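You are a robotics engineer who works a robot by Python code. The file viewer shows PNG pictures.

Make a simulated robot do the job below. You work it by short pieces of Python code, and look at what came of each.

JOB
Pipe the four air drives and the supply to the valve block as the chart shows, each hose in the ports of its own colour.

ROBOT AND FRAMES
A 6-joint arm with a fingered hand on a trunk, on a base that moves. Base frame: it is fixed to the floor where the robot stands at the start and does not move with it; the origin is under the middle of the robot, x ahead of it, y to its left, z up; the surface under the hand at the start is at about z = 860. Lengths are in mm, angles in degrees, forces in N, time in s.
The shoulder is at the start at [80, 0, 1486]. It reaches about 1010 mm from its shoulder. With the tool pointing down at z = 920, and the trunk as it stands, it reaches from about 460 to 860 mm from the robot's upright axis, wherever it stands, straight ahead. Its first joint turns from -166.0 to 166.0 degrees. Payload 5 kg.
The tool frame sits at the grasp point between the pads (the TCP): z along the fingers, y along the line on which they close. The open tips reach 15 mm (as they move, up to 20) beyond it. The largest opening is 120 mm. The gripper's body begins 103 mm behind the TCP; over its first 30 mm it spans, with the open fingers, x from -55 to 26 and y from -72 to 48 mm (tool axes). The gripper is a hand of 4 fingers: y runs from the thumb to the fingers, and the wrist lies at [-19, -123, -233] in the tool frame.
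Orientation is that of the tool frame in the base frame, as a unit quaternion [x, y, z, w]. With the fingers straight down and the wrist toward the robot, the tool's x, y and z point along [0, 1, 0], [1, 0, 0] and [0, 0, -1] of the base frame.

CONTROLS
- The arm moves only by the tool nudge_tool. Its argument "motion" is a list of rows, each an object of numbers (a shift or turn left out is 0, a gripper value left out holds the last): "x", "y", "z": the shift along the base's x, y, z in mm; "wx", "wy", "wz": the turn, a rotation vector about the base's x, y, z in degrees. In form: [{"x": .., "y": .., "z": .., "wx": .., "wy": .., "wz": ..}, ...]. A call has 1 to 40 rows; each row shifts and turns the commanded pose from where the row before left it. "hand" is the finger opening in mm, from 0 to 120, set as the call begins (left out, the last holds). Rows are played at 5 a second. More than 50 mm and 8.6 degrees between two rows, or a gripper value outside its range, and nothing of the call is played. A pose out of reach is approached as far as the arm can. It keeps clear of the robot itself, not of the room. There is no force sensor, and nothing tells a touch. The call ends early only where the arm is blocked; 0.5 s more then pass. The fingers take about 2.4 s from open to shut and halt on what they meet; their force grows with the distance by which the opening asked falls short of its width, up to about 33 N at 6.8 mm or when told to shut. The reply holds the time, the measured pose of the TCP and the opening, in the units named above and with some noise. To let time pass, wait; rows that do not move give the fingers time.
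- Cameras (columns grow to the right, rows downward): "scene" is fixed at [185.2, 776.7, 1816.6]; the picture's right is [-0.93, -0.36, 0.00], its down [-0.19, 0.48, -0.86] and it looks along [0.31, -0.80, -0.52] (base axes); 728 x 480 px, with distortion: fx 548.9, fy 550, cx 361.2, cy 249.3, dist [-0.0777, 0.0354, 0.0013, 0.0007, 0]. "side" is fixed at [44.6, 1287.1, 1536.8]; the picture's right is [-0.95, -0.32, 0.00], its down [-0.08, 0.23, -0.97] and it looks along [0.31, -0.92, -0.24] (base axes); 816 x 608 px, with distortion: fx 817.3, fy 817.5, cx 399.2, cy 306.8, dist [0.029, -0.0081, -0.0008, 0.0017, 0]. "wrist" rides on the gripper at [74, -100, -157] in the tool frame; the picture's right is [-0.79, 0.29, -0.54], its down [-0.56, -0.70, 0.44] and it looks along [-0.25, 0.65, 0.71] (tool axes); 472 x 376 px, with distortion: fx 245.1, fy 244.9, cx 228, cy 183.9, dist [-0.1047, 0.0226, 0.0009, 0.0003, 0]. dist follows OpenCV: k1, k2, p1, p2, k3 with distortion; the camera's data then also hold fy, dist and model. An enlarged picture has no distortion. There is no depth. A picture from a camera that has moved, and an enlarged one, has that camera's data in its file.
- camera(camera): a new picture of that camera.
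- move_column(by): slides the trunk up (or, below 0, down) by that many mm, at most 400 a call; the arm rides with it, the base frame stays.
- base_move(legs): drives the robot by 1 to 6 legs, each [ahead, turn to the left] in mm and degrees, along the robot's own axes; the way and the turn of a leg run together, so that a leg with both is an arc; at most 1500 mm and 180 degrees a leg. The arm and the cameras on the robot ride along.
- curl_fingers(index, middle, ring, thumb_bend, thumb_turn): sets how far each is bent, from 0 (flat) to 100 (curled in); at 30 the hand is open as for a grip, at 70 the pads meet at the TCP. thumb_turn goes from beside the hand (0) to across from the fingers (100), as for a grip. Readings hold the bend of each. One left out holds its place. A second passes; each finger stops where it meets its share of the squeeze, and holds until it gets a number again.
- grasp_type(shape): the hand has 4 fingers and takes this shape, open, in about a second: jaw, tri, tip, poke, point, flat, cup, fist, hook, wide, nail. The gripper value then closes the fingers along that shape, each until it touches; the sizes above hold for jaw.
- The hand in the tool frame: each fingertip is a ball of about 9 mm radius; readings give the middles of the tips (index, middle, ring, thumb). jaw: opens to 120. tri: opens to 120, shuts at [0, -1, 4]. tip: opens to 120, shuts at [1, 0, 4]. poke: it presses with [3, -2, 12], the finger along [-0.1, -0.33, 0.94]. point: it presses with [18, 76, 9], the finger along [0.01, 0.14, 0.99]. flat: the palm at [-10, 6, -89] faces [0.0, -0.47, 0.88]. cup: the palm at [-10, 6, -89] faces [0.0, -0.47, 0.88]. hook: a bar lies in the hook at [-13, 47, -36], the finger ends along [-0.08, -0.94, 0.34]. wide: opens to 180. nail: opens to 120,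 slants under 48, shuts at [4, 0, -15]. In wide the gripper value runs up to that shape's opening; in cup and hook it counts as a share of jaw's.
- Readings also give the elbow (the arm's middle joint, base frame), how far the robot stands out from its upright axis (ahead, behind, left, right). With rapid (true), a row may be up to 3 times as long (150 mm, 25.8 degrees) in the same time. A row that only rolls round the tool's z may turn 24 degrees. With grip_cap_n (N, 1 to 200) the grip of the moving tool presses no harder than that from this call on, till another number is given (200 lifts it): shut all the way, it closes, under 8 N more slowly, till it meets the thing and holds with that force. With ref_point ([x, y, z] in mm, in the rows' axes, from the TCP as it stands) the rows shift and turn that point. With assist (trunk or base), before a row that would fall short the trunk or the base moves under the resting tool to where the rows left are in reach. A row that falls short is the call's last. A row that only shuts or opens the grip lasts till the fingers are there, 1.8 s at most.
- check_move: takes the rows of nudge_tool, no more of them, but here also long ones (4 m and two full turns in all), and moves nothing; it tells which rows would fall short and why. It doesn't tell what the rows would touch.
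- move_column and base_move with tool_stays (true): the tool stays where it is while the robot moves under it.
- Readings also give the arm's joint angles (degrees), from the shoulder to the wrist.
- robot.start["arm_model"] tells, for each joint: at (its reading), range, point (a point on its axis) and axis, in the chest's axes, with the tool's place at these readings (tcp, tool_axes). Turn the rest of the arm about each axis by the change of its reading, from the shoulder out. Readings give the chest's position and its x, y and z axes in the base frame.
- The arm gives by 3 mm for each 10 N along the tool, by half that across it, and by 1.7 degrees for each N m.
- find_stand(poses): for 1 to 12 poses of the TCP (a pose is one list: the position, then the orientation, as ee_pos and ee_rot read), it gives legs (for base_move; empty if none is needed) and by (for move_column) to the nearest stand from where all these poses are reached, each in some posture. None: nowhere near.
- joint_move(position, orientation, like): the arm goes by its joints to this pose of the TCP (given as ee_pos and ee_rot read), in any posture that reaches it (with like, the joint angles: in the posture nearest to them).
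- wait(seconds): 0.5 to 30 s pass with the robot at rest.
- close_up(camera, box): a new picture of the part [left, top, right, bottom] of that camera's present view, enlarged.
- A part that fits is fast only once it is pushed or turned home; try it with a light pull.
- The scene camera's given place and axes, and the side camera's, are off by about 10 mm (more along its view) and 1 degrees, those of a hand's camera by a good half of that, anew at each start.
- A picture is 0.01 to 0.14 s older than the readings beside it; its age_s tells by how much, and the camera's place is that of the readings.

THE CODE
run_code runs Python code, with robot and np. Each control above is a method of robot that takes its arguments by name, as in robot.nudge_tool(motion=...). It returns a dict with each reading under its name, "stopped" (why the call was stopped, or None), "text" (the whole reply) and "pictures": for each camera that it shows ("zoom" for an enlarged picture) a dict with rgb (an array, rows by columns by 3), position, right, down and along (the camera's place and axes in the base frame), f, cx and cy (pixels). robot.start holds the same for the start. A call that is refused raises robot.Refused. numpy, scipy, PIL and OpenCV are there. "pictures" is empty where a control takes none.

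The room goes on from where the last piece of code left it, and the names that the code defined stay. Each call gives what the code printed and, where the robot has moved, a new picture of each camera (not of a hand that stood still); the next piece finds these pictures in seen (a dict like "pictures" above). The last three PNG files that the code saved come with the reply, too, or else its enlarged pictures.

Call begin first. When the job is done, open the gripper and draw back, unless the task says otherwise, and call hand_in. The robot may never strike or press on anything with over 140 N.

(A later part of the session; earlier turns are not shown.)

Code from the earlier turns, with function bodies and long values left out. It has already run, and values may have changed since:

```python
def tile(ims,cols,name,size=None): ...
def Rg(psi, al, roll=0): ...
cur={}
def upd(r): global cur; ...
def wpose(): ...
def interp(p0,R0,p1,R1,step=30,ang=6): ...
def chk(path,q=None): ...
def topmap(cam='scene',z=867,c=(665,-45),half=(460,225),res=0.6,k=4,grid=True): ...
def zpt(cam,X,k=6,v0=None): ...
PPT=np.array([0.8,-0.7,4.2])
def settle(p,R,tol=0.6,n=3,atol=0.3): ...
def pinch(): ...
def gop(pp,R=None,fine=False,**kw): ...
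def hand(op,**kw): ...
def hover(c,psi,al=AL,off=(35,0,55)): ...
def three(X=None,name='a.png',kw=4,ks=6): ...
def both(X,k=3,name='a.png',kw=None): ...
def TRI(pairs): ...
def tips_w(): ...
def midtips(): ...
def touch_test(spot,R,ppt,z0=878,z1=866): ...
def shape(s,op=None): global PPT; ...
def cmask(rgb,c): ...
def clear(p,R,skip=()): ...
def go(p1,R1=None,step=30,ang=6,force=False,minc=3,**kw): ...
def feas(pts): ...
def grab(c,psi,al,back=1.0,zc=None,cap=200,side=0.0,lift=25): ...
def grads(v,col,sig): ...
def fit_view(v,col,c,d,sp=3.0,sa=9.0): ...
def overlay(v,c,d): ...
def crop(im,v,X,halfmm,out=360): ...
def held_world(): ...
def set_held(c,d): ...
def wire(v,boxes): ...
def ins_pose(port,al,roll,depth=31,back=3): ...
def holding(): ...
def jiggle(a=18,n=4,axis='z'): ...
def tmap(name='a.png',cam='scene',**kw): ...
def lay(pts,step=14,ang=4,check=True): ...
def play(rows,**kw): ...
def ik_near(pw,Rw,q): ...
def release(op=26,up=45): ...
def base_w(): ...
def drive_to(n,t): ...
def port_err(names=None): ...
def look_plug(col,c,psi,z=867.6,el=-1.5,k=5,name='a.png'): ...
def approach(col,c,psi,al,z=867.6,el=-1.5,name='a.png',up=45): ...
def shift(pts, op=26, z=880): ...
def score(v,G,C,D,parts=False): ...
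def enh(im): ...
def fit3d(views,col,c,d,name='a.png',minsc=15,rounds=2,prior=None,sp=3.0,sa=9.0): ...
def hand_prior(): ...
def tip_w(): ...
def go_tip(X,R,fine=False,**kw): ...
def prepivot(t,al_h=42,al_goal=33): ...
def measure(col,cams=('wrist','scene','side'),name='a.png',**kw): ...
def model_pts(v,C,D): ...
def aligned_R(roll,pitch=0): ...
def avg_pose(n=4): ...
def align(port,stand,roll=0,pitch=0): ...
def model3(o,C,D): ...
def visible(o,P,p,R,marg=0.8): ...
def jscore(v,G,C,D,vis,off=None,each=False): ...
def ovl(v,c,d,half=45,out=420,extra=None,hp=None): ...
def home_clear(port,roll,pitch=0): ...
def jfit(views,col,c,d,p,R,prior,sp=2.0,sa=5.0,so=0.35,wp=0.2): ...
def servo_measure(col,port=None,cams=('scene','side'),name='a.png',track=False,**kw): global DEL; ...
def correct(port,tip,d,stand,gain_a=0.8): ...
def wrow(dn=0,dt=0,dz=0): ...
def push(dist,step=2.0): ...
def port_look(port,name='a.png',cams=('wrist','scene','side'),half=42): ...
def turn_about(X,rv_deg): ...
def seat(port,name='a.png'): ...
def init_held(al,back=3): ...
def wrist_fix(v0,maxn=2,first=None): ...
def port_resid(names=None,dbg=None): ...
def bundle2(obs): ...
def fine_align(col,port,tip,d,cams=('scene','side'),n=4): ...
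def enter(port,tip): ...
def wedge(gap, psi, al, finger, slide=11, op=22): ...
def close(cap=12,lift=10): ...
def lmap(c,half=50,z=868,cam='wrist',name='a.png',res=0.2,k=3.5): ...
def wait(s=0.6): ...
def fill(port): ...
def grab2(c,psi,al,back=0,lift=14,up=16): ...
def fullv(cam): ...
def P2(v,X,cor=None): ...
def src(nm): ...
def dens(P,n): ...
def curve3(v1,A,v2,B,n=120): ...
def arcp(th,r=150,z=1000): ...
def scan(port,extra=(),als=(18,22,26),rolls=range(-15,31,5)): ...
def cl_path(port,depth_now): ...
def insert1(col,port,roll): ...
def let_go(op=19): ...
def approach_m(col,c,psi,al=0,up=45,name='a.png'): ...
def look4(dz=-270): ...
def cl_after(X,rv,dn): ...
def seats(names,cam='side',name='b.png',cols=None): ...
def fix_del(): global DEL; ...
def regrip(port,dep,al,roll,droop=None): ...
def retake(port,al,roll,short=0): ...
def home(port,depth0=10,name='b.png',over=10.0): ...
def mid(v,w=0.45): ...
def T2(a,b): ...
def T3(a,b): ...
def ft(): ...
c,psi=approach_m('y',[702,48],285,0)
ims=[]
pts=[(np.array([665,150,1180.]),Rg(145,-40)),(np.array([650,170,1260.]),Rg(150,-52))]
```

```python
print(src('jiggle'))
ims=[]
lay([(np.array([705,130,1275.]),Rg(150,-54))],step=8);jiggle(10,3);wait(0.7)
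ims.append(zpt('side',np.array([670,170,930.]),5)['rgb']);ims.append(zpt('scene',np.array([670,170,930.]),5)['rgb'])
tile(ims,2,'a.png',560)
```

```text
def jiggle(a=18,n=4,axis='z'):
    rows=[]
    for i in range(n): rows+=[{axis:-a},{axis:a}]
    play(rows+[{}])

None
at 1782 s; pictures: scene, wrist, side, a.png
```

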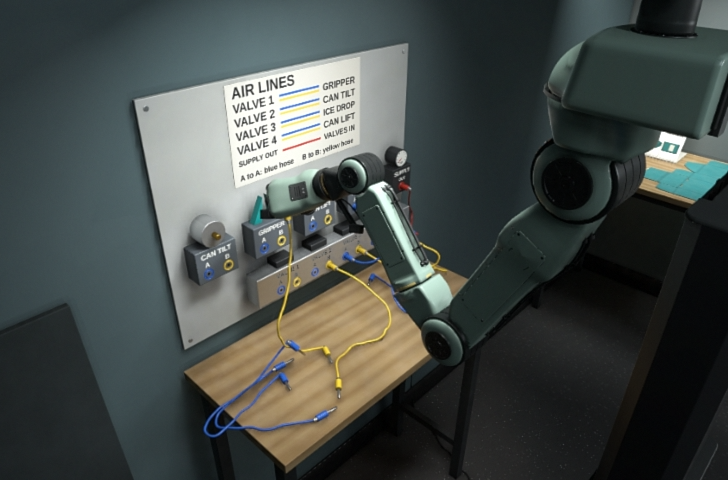

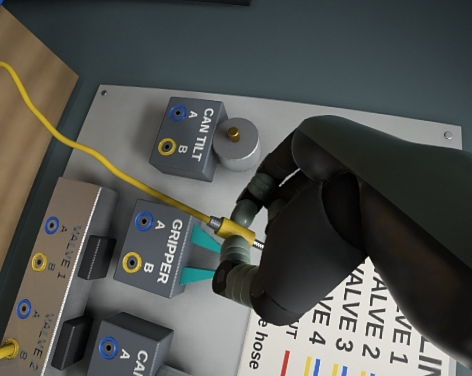

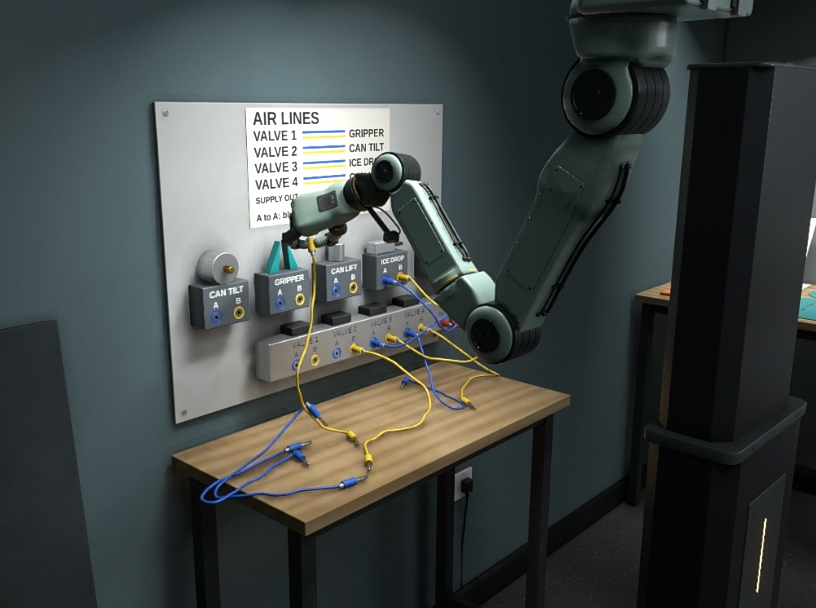

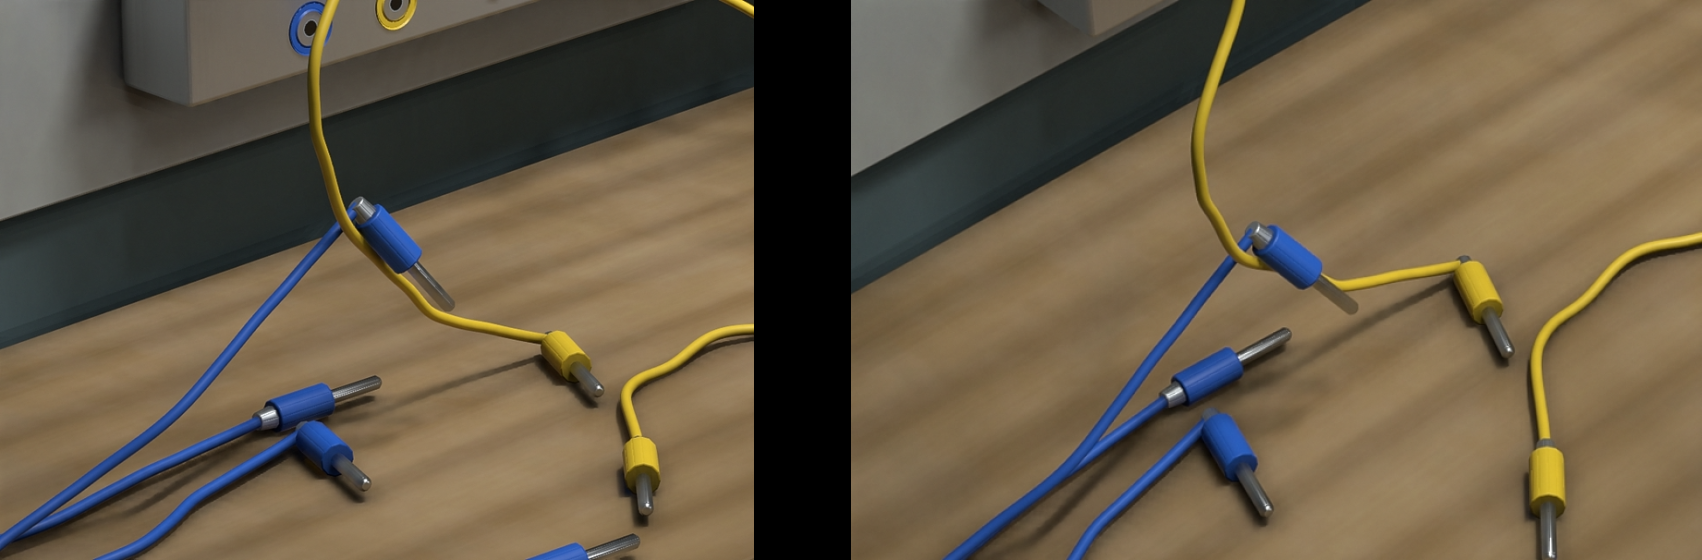

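```python
tmap(c=(640,240),half=(260,210),res=0.5)
```

```text
at 1782 s; pictures: a.png
```

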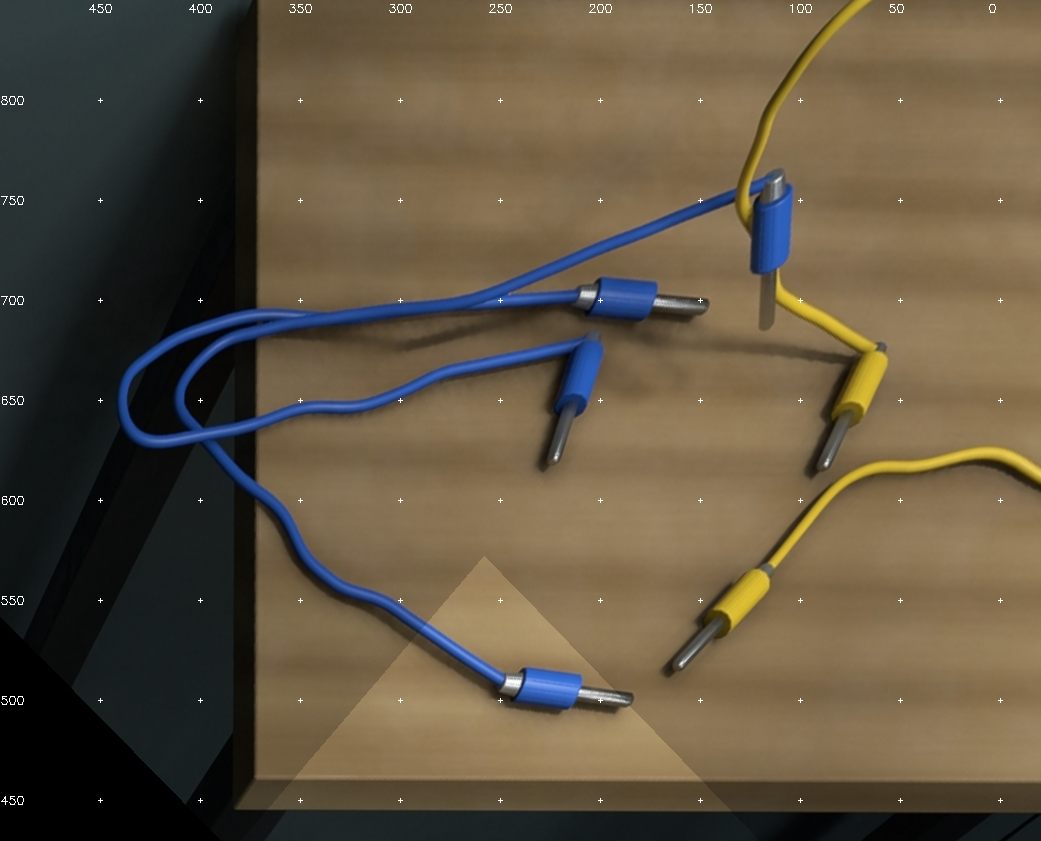

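```python
ims=[]
for pt in [(np.array([705,125,1220.]),Rg(148,-48)),(np.array([705,110,1160.]),Rg(145,-38))]:
    feas([pt]);lay([pt],step=6);wait(0.7)
    ims.append(topmap('scene',z=868,c=(640,220),half=(230,200),res=0.6))
tile(ims,2,'a.png')
```

```text
[ 705.  125. 1220.] margin 28 jump 3 [  1.  17.   0. 117.  14. -78. -73.] (87.2, 'rPIP', 'griptop')
[ 705.  110. 1160.] margin 33 jump 3 [  4.  18.   0. 109.  16. -78. -69.] (65.8, 'rPIP', 'grip')
at 1789 s; pictures: scene, wrist, side, a.png
```

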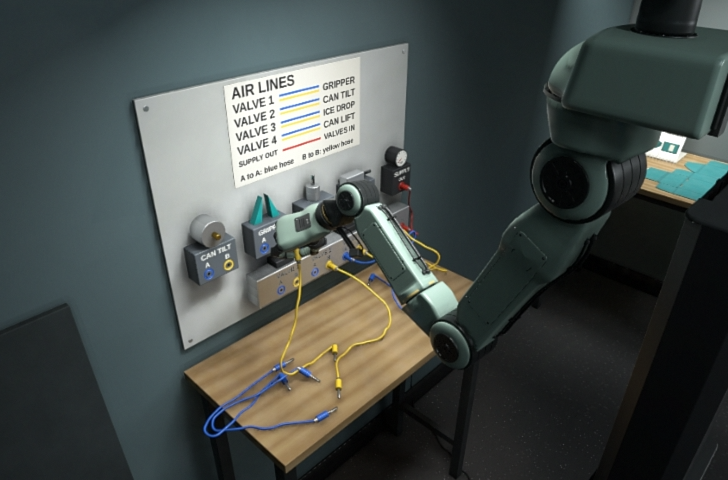

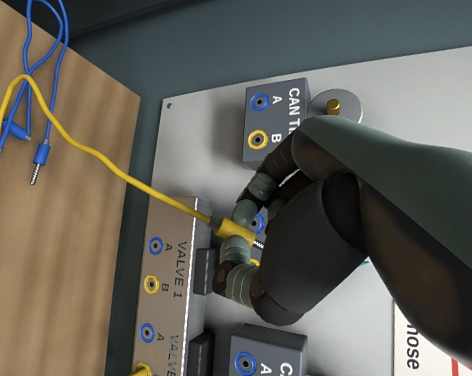

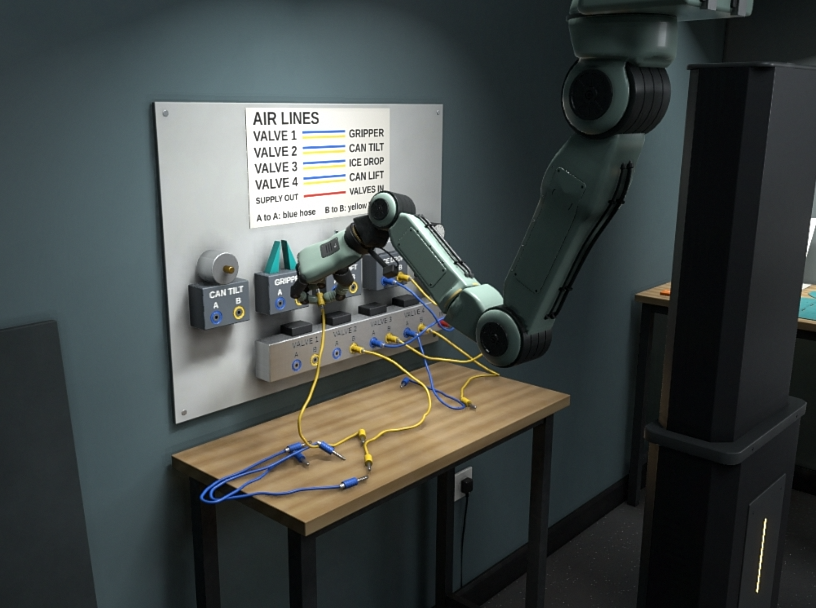

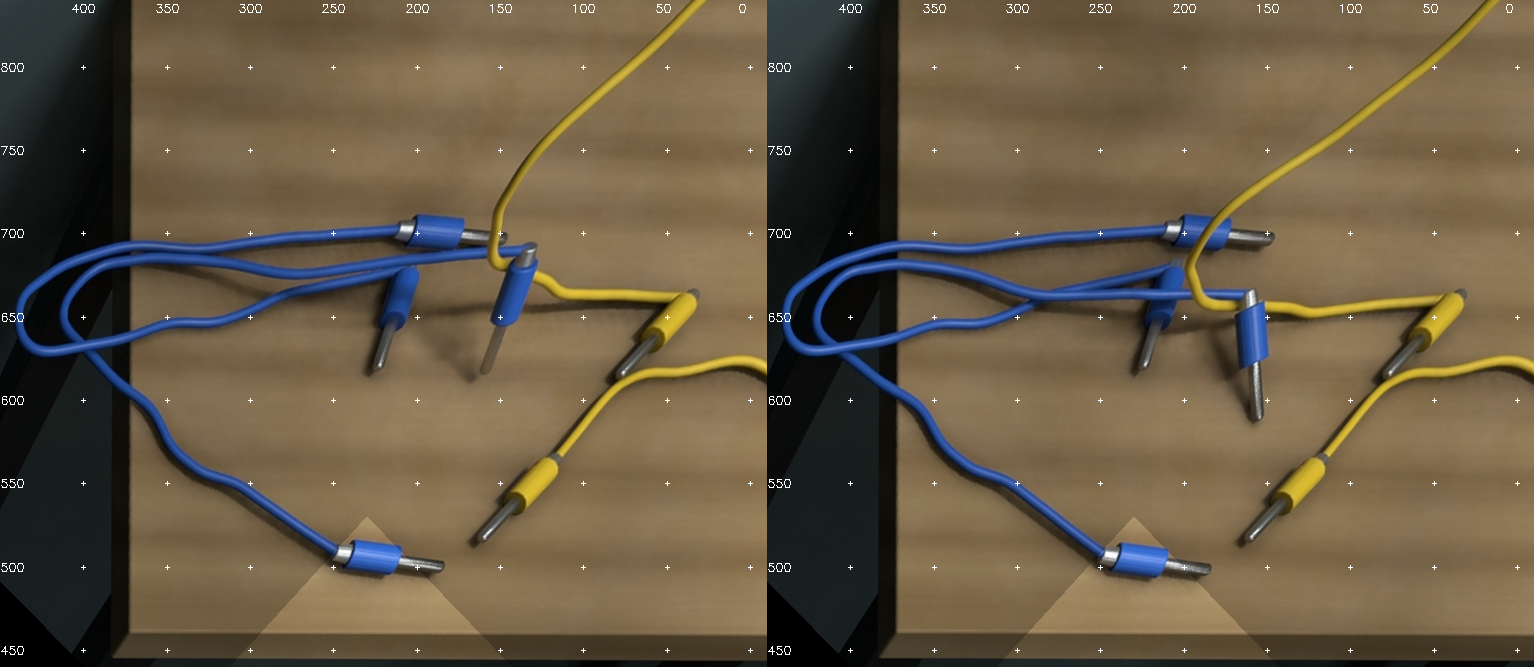

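```python
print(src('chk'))
def reach(pt,psis,al):
    out=[]
    for ps in psis:
        q=np.array(cur['joint angles'],float);p0,R0=wpose();mm_=999
        ok=True
        for pp,R in [(np.array([pt[0],pt[1],1000.]),Rg(90,0)),(np.array([pt[0],pt[1],950.]),Rg((90+ps)/2,al/2)),(np.array([pt[0],pt[1],870.]),Rg(ps,al))]:
            p=pp-R@PPT;mm,jm,q=chk(interp(p0,R0,p,R),q);p0,R0=p,R;mm_=min(mm_,mm)
        out.append((ps,round(mm_),q.round().astype(int).tolist()[4:],clear(p0,R0,skip=('table',))[0]))
    print(pt,al,out)
for pt in [(640,160),(660,212),(650,45),(560,230)]:
    for al in (10,20): reach(pt,(165,180,200,220),al)
```

```text
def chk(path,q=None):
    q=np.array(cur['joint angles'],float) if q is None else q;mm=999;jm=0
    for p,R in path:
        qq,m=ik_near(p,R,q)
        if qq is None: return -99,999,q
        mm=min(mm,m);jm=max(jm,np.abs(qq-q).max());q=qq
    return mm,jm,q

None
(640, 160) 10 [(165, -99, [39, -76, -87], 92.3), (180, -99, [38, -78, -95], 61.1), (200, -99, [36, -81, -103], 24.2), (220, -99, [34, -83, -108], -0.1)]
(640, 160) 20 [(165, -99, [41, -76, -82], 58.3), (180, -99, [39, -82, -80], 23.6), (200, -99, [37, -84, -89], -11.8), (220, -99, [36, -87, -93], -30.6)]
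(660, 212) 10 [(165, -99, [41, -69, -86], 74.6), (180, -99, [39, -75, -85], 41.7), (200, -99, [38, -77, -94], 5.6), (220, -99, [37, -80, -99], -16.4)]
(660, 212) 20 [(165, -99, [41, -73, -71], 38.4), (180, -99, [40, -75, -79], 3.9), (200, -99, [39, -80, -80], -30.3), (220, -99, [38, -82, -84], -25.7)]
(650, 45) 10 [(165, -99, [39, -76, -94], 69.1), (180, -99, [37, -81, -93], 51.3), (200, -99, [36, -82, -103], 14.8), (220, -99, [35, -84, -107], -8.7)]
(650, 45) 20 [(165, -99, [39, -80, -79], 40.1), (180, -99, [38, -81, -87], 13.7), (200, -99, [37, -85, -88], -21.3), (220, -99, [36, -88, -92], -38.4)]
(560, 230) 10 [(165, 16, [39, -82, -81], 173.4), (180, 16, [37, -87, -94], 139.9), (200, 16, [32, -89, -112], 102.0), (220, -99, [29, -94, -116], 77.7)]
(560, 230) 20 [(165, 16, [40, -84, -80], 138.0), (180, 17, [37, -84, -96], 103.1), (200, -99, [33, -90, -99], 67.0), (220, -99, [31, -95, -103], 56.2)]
at 1789 s; pictures: none, as the robot has not moved
```

```python
pts=[(np.array([715,70,1060.]),Rg(125,-22)),(np.array([722,30,960.]),Rg(108,-6)),(np.array([725,5,900.]),Rg(100,0))]
feas(pts+[(np.array([725,5,871.]),Rg(100,0))]);lay(pts,step=8);wait(0.7)
tmap(c=(640,220),half=(250,200),res=0.5)
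```

```text
[ 715.   70. 1060.] margin 35 jump 4 [  6.  19.   0.  93.  12. -71. -50.] (43.6, 'rMCP', 'grip')
[722.  30. 960.] margin 37 jump 6 [ 12.  23.   0.  72.  16. -61. -37.] (25.6, 'rMCP', 'valve')
[725.   5. 900.] margin 41 jump 6 [ 15.  26.   0.  56.  21. -50. -35.] (24.7, 'rMCP', 'valve')
[725.   5. 871.] margin 46 jump 8 [ 15.  28.   0.  48.  23. -44. -39.] (28.6, 'rMCP', 'valve')
at 1799 s; pictures: scene, wrist, side, a.png
```

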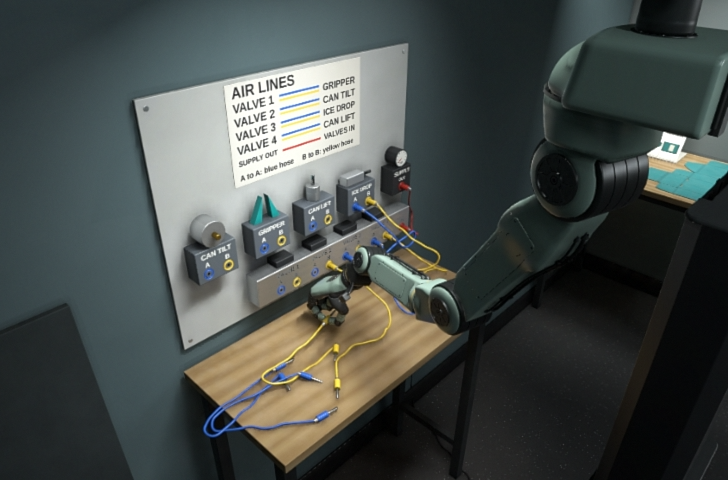

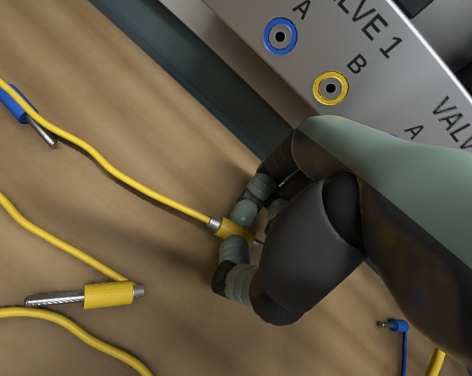

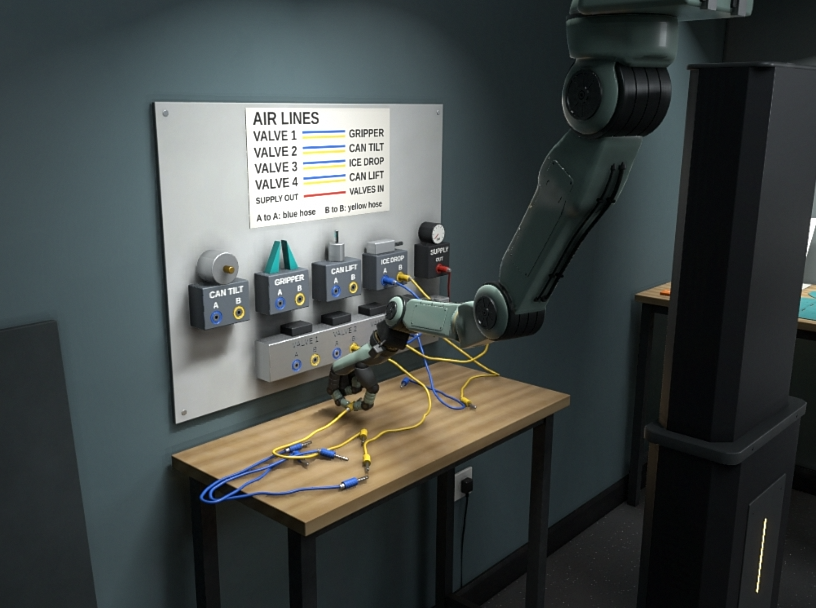

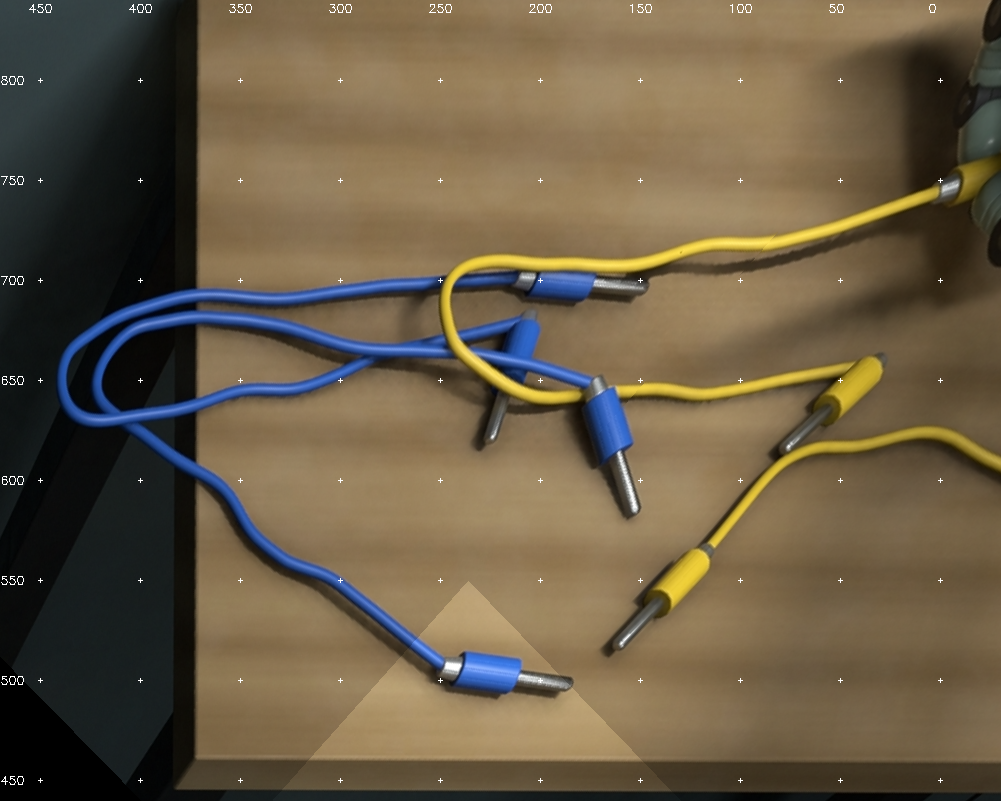

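```python
gop([725,5,871],Rg(100,0),step=5);hand(26,grip_cap_n=200);play([dict(z=10)]*4+[{}])
lay([(np.array([640,100,950.]),Rg(90,5))],step=16)
upd(robot.move_column(by=-70,tool_stays=True))
shape('tip',26)
c,psi=approach_m('b',[504,226],266,4)
```

```text
opening 26.8 [4.1, 21.8, -15.5] [3.5, -22.7, -16.5]
opening 25.4 [1.2, 22.5, 4.5] [0.1, -23.0, 2.7]
plug [503.6 228.5 867.6 262.3  -1.5] err 0.16
at 1814 s; pictures: scene, wrist, side, a.png
```

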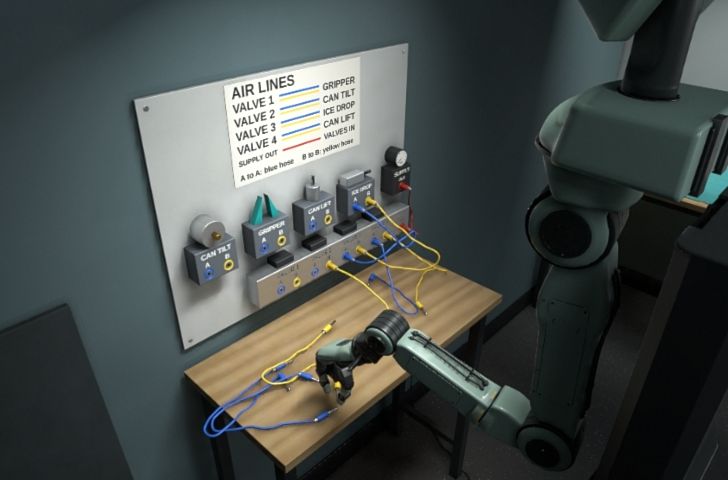

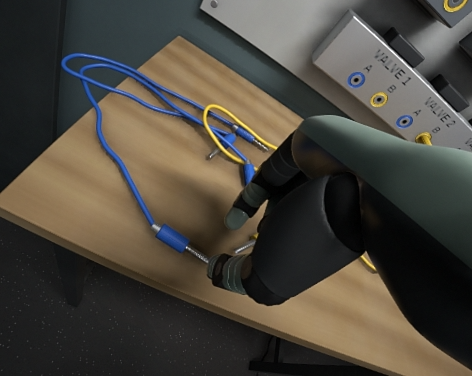

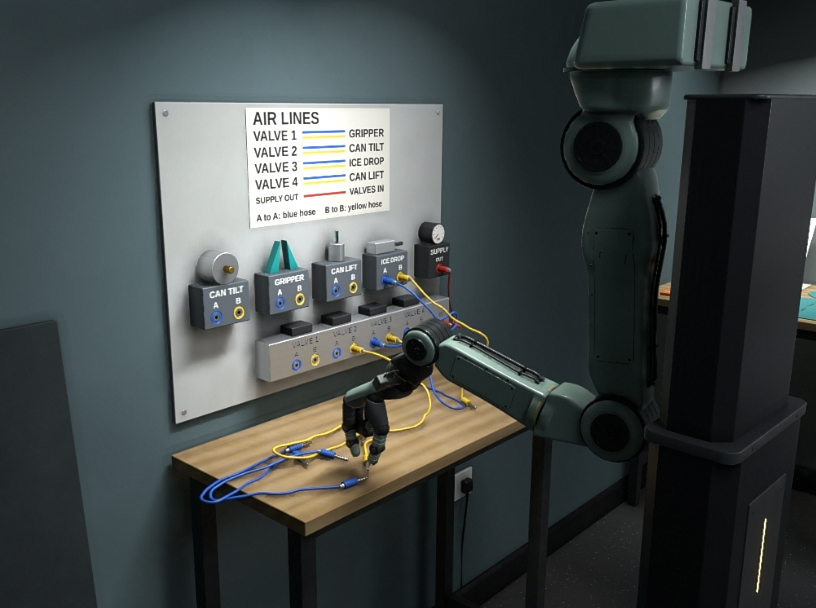

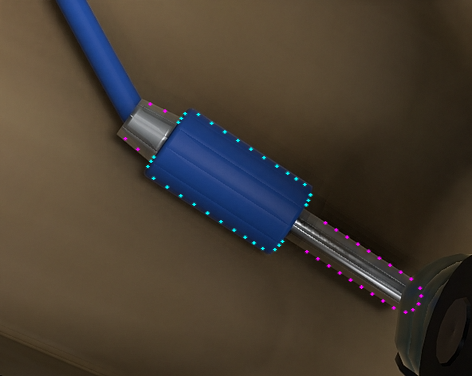

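```python
grab(c,psi-180,4,back=0,cap=12,lift=8,zc=870.8)
pts=[(np.array([540,232,880.]),Rg(50,6)),(np.array([575,238,880.]),Rg(20,8)),(np.array([560,238,880.]),Rg(2,8))]
feas(pts)
if ft()>24:
    lay(pts,step=7,ang=4);print(ft());gop([560,238,872.3],step=4);hand(26,grip_cap_n=200);wait(0.3);lay([(np.array([575,238,915.]),Rg(10,10)),(np.array([585,170,930.]),Rg(17,10))],step=10)
im=lmap((630,190),80,res=0.2,k=2.2,name='b.png')
```

```text
down [0.2 0.2 0.1]
closed 9.0 [3.2, 11.7, 5.5] [0.9, -15.4, 3.4]
lifted 8.8 [2.0, 11.7, 5.3] [0.9, -15.4, 3.4]
[540. 232. 880.] margin 9 jump 7 [-27.  -1.   0. 104. -31. -82.  66.] (54.1, 'rPIP', 'table')
[575. 238. 880.] margin 18 jump 5 [-30.  10.   0.  90. -38. -97.  96.] (52.6, 'rPIP', 'table')
[560. 238. 880.] margin 7 jump 4 [ -32.   15.    0.   84.  -38. -108.  112.] (52.6, 'rPIP', 'table')
15.4
opening 18.5 [2.1, 13.0, 2.6] [0.7, -14.2, 2.3]
at 1834 s; pictures: scene, wrist, side, b.png
```

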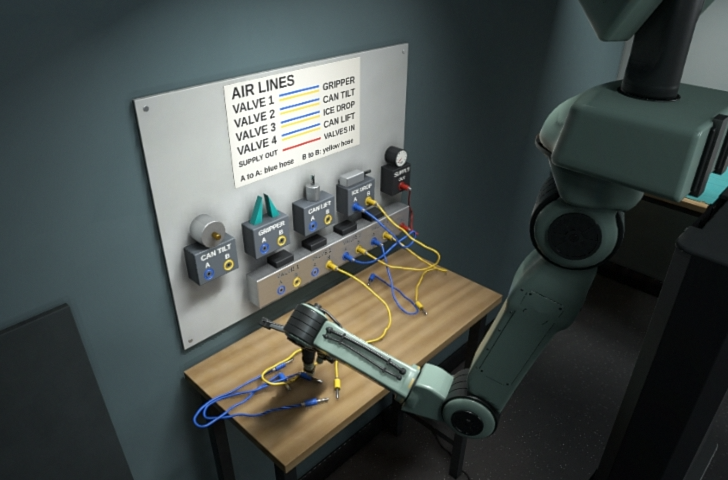

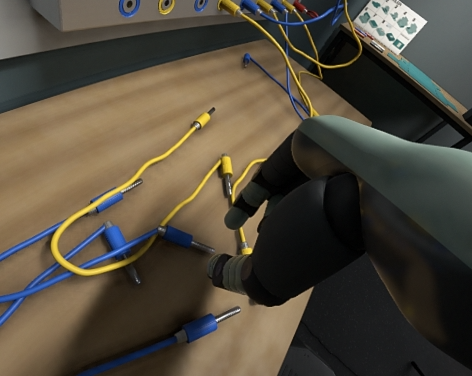

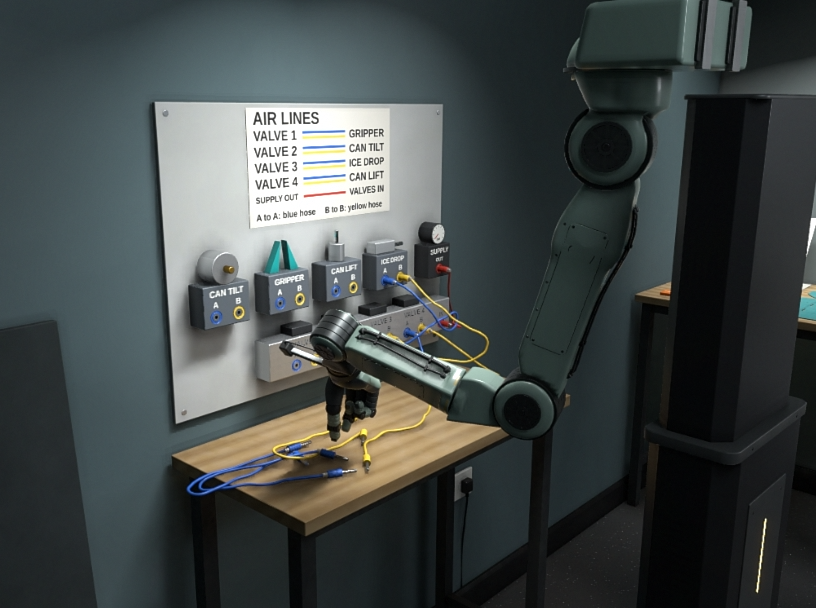

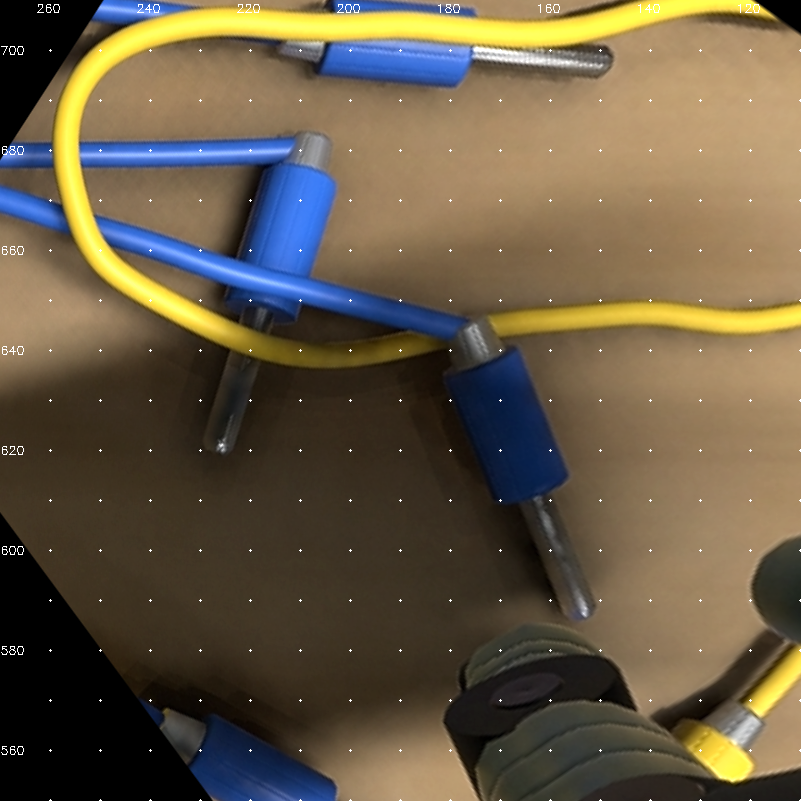

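```python
hand(24,grip_cap_n=200)
c,psi=look_plug('b',[625,168],201,z=869,el=-6)
grab(c,psi-180,4,back=1,cap=10,lift=12,zc=871.0)
pts=[(np.array([645,158,888.]),Rg(52,4)),(np.array([668,150,886.]),Rg(90,4))]
feas(pts)
if ft()>24:
    lay(pts,step=6,ang=5);print(ft());gop([668,150,872.5],step=4);hand(24,grip_cap_n=200);wait(0.3);play([dict(z=10)]*4+[{}])
    lay([(np.array([620,40,940.]),Rg(60,8))],step=14)
tmap(c=(640,200),half=(260,180),res=0.5)
```

```text
opening 23.4 [1.3, 21.0, 5.2] [-0.6, -21.6, 2.7]
plug [624.9 166.3 869.  190.2  -6. ] err 0.91
Traceback (most recent call last):
  File "code258", line 3, in <module>
    c,psi=look_plug('b',[625,168],201,z=869,el=-6)
          ~~~~~~~~~^^^^^^^^^^^^^^^^^^^^^^^^^^^^^^^
  File "code49", line 6, in look_plug
    assert e<0.8 and np.linalg.norm(x[:2]-np.array(c[:2]))<12,'doubtful fit'
           ^^^^^^^^^^^^^^^^^^^^^^^^^^^^^^^^^^^^^^^^^^^^^^^^^^
AssertionError: doubtful fit
at 1836 s; pictures: scene, wrist, side, a.png
```

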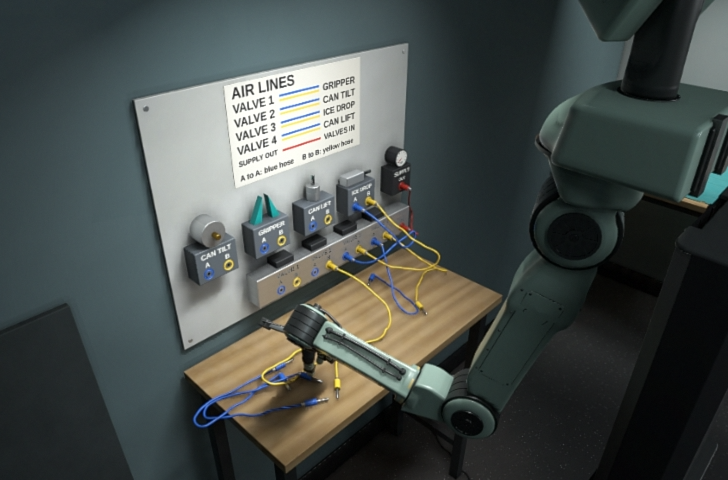

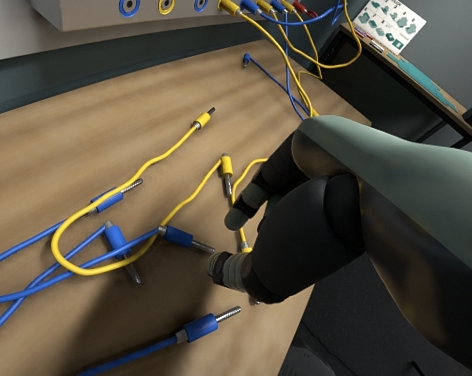

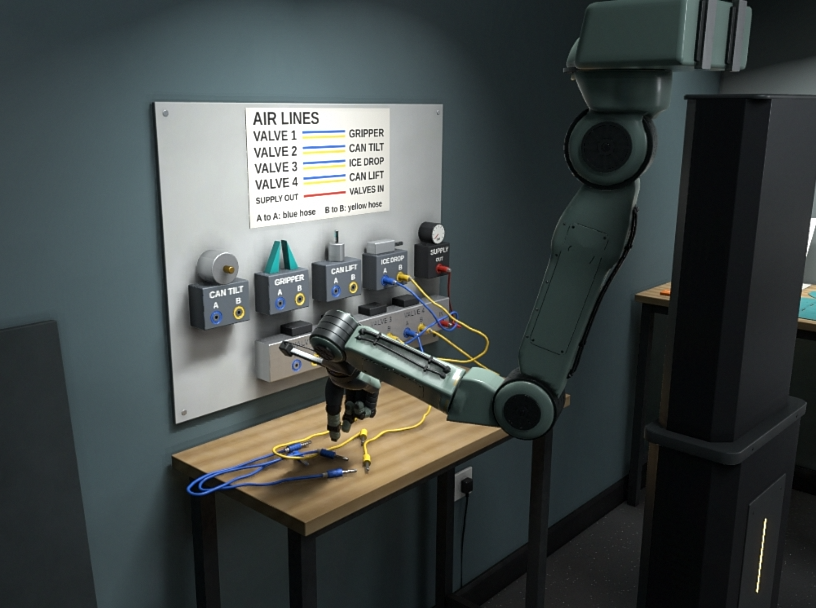

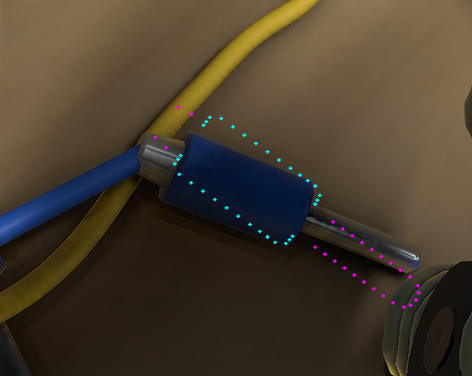

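```python
c=np.array([625,168.5,868]);psi=201
grab(c,psi-180,4,back=1,cap=10,lift=12,zc=870.8)
pts=[(np.array([645,158,888.]),Rg(52,4)),(np.array([668,150,886.]),Rg(90,4))]
feas(pts)
if ft()>24:
    lay(pts,step=6,ang=5);print(ft());gop([668,150,872.5],step=4);hand(24,grip_cap_n=200);wait(0.3);play([dict(z=10)]*4+[{}])
    lay([(np.array([620,20,940.]),Rg(60,8))],step=14)
tmap(c=(640,200),half=(260,180),res=0.5)
```

```text
down [ 1.3 -0.9  0.7]
closed 10.7 [1.6, 13.1, 4.7] [-0.3, -16.3, 2.6]
lifted 10.8 [1.6, 13.1, 4.7] [1.0, -15.4, 3.3]
[645. 158. 888.] margin 26 jump 6 [-13.  10.   0.  92. -26. -75.  51.] (58.9, 'rPIP', 'table')
[668. 150. 886.] margin 27 jump 8 [ -1.  11.   0.  90.   4. -64.   0.] (61.5, 'rPIP', 'table')
28.5
opening 25.2 [0.6, 20.7, 5.0] [0.1, -21.6, 3.1]
at 1857 s; pictures: scene, wrist, side, a.png
```

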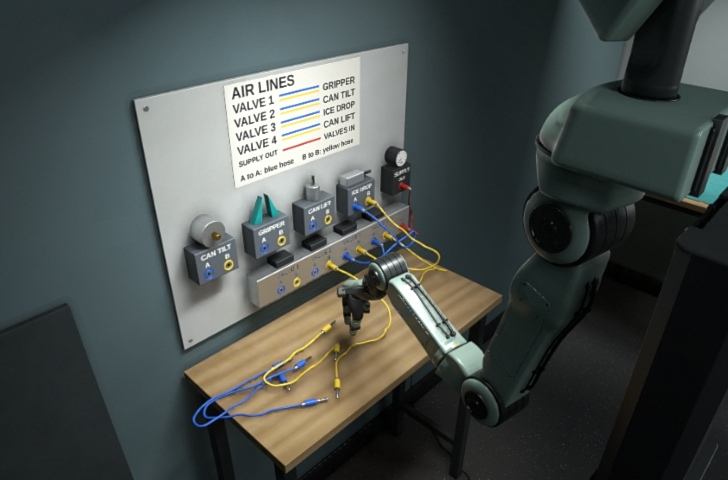

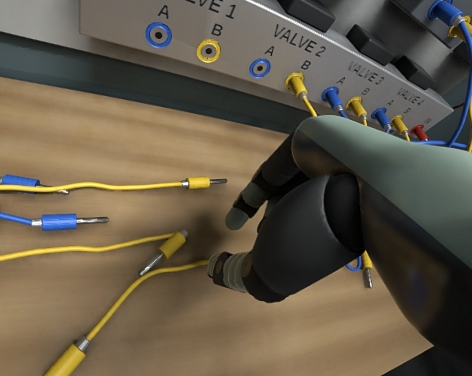

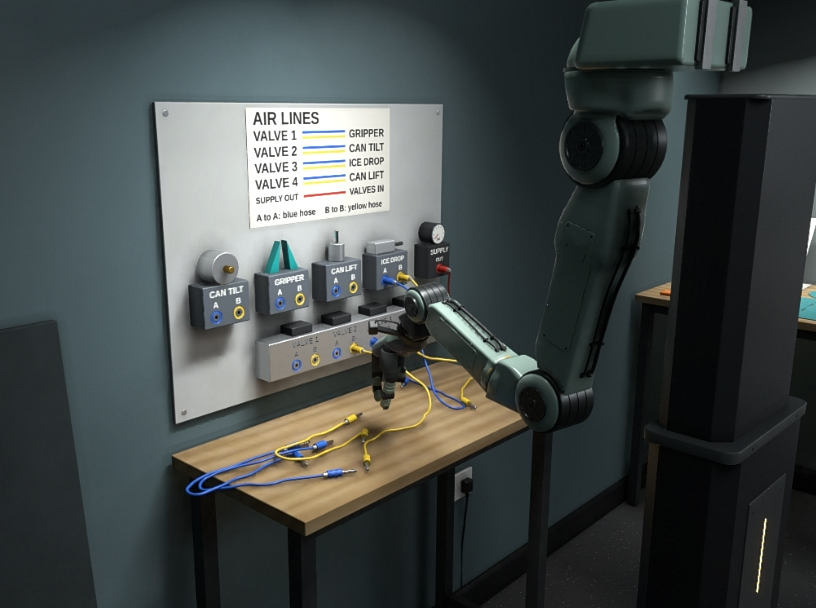

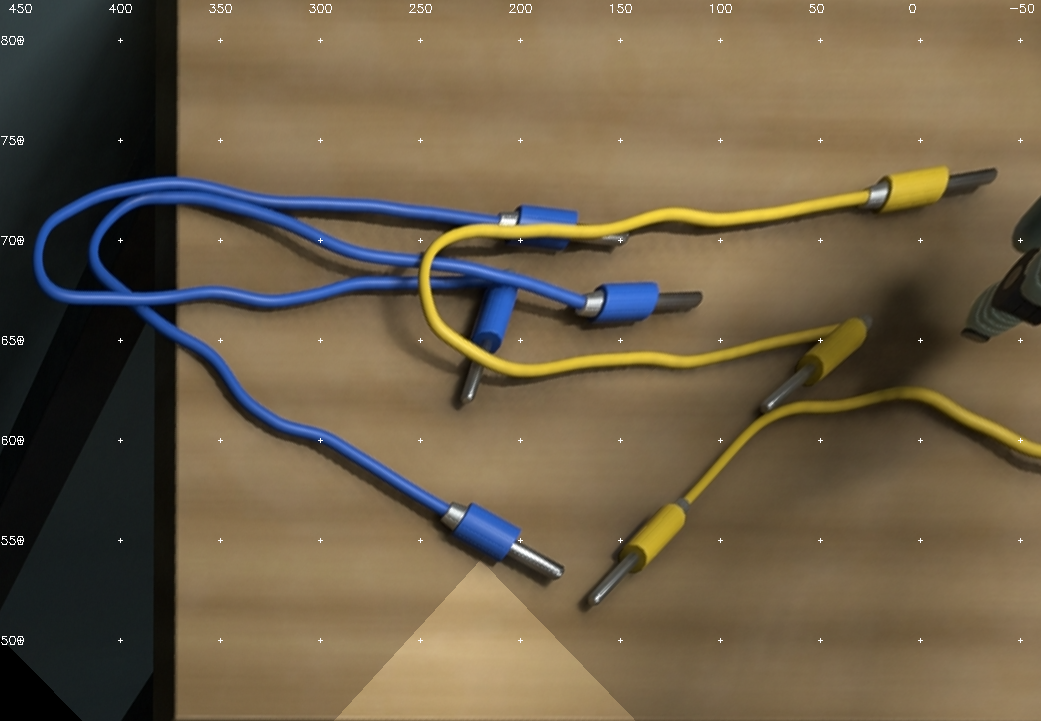

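```python
upd(robot.move_column(by=70,tool_stays=True))
R=Rg(-35,8)
feas([(np.array([610,70,915.]),R),(np.array([618,68,871.]),R)])
lay([(np.array([600,75,920.]),R)],step=14,ang=6);wait(0.5)
im=lmap((640,60),55,res=0.15,k=3.0,name='b.png')
```

```text
[610.  70. 915.] margin 8 jump 9 [ -10.   27.    0.   59.  -32. -107.  133.] (83.2, 'cam-1-1-1', 'grip')
[618.  68. 871.] margin 13 jump 8 [-10.  31.   0.  45. -31. -97. 138.] (43.6, 'rPIP', 'table')
at 1863 s; pictures: scene, wrist, side, b.png
```

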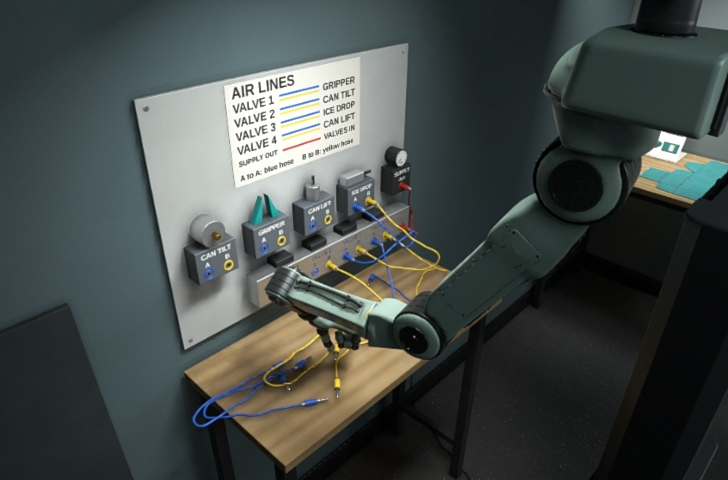

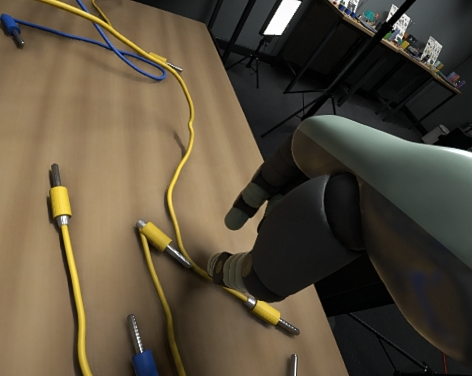

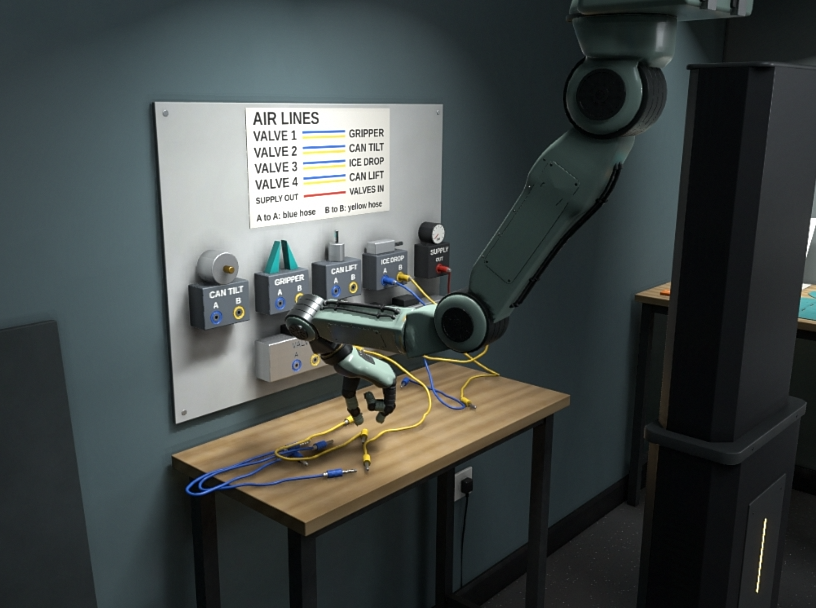

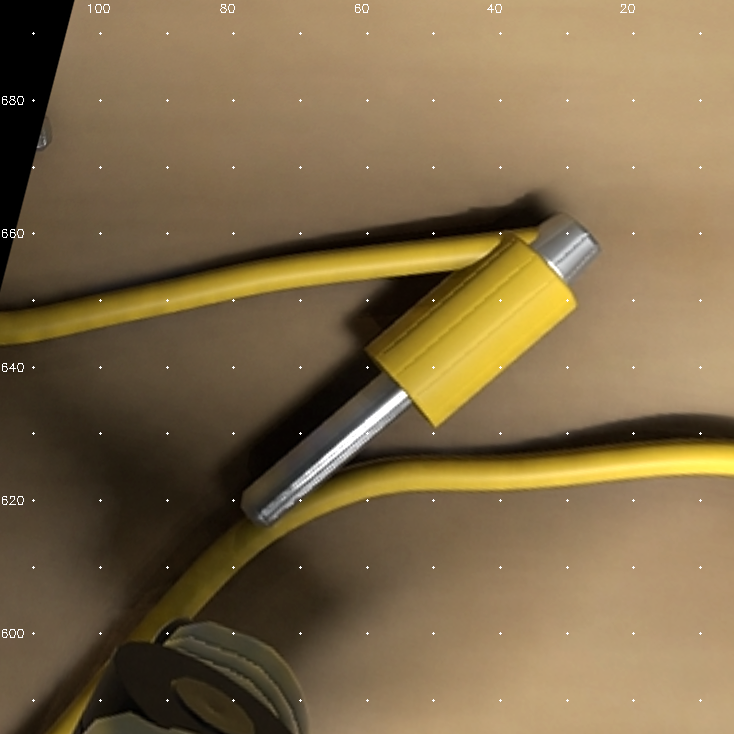

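```python
hand(0,grip_cap_n=6)
R=Rg(0,5)
lay([(np.array([634,17,905.]),R)],step=14,ang=6);gop([635,17,878],R,fine=True);gop([635.5,17,871.3],R,fine=True,step=4)
lay([(np.array([660,21,871.3]),R),(np.array([682,24,871.3]),R)],step=4);wait(0.3)
lay([(np.array([672,16,885.]),R),(np.array([625,30,925.]),R)],step=10);hand(22,grip_cap_n=200);wait(0.5)
im=lmap((665,50),65,res=0.17,k=2.6,name='b.png')
```

```text
opening 0.0 [2.5, 4.6, 4.9] [-0.1, -8.9, 4.4]
opening 19.3 [0.7, 19.1, 6.3] [-0.2, -20.7, 2.7]
at 1880 s; pictures: scene, wrist, side, b.png
```

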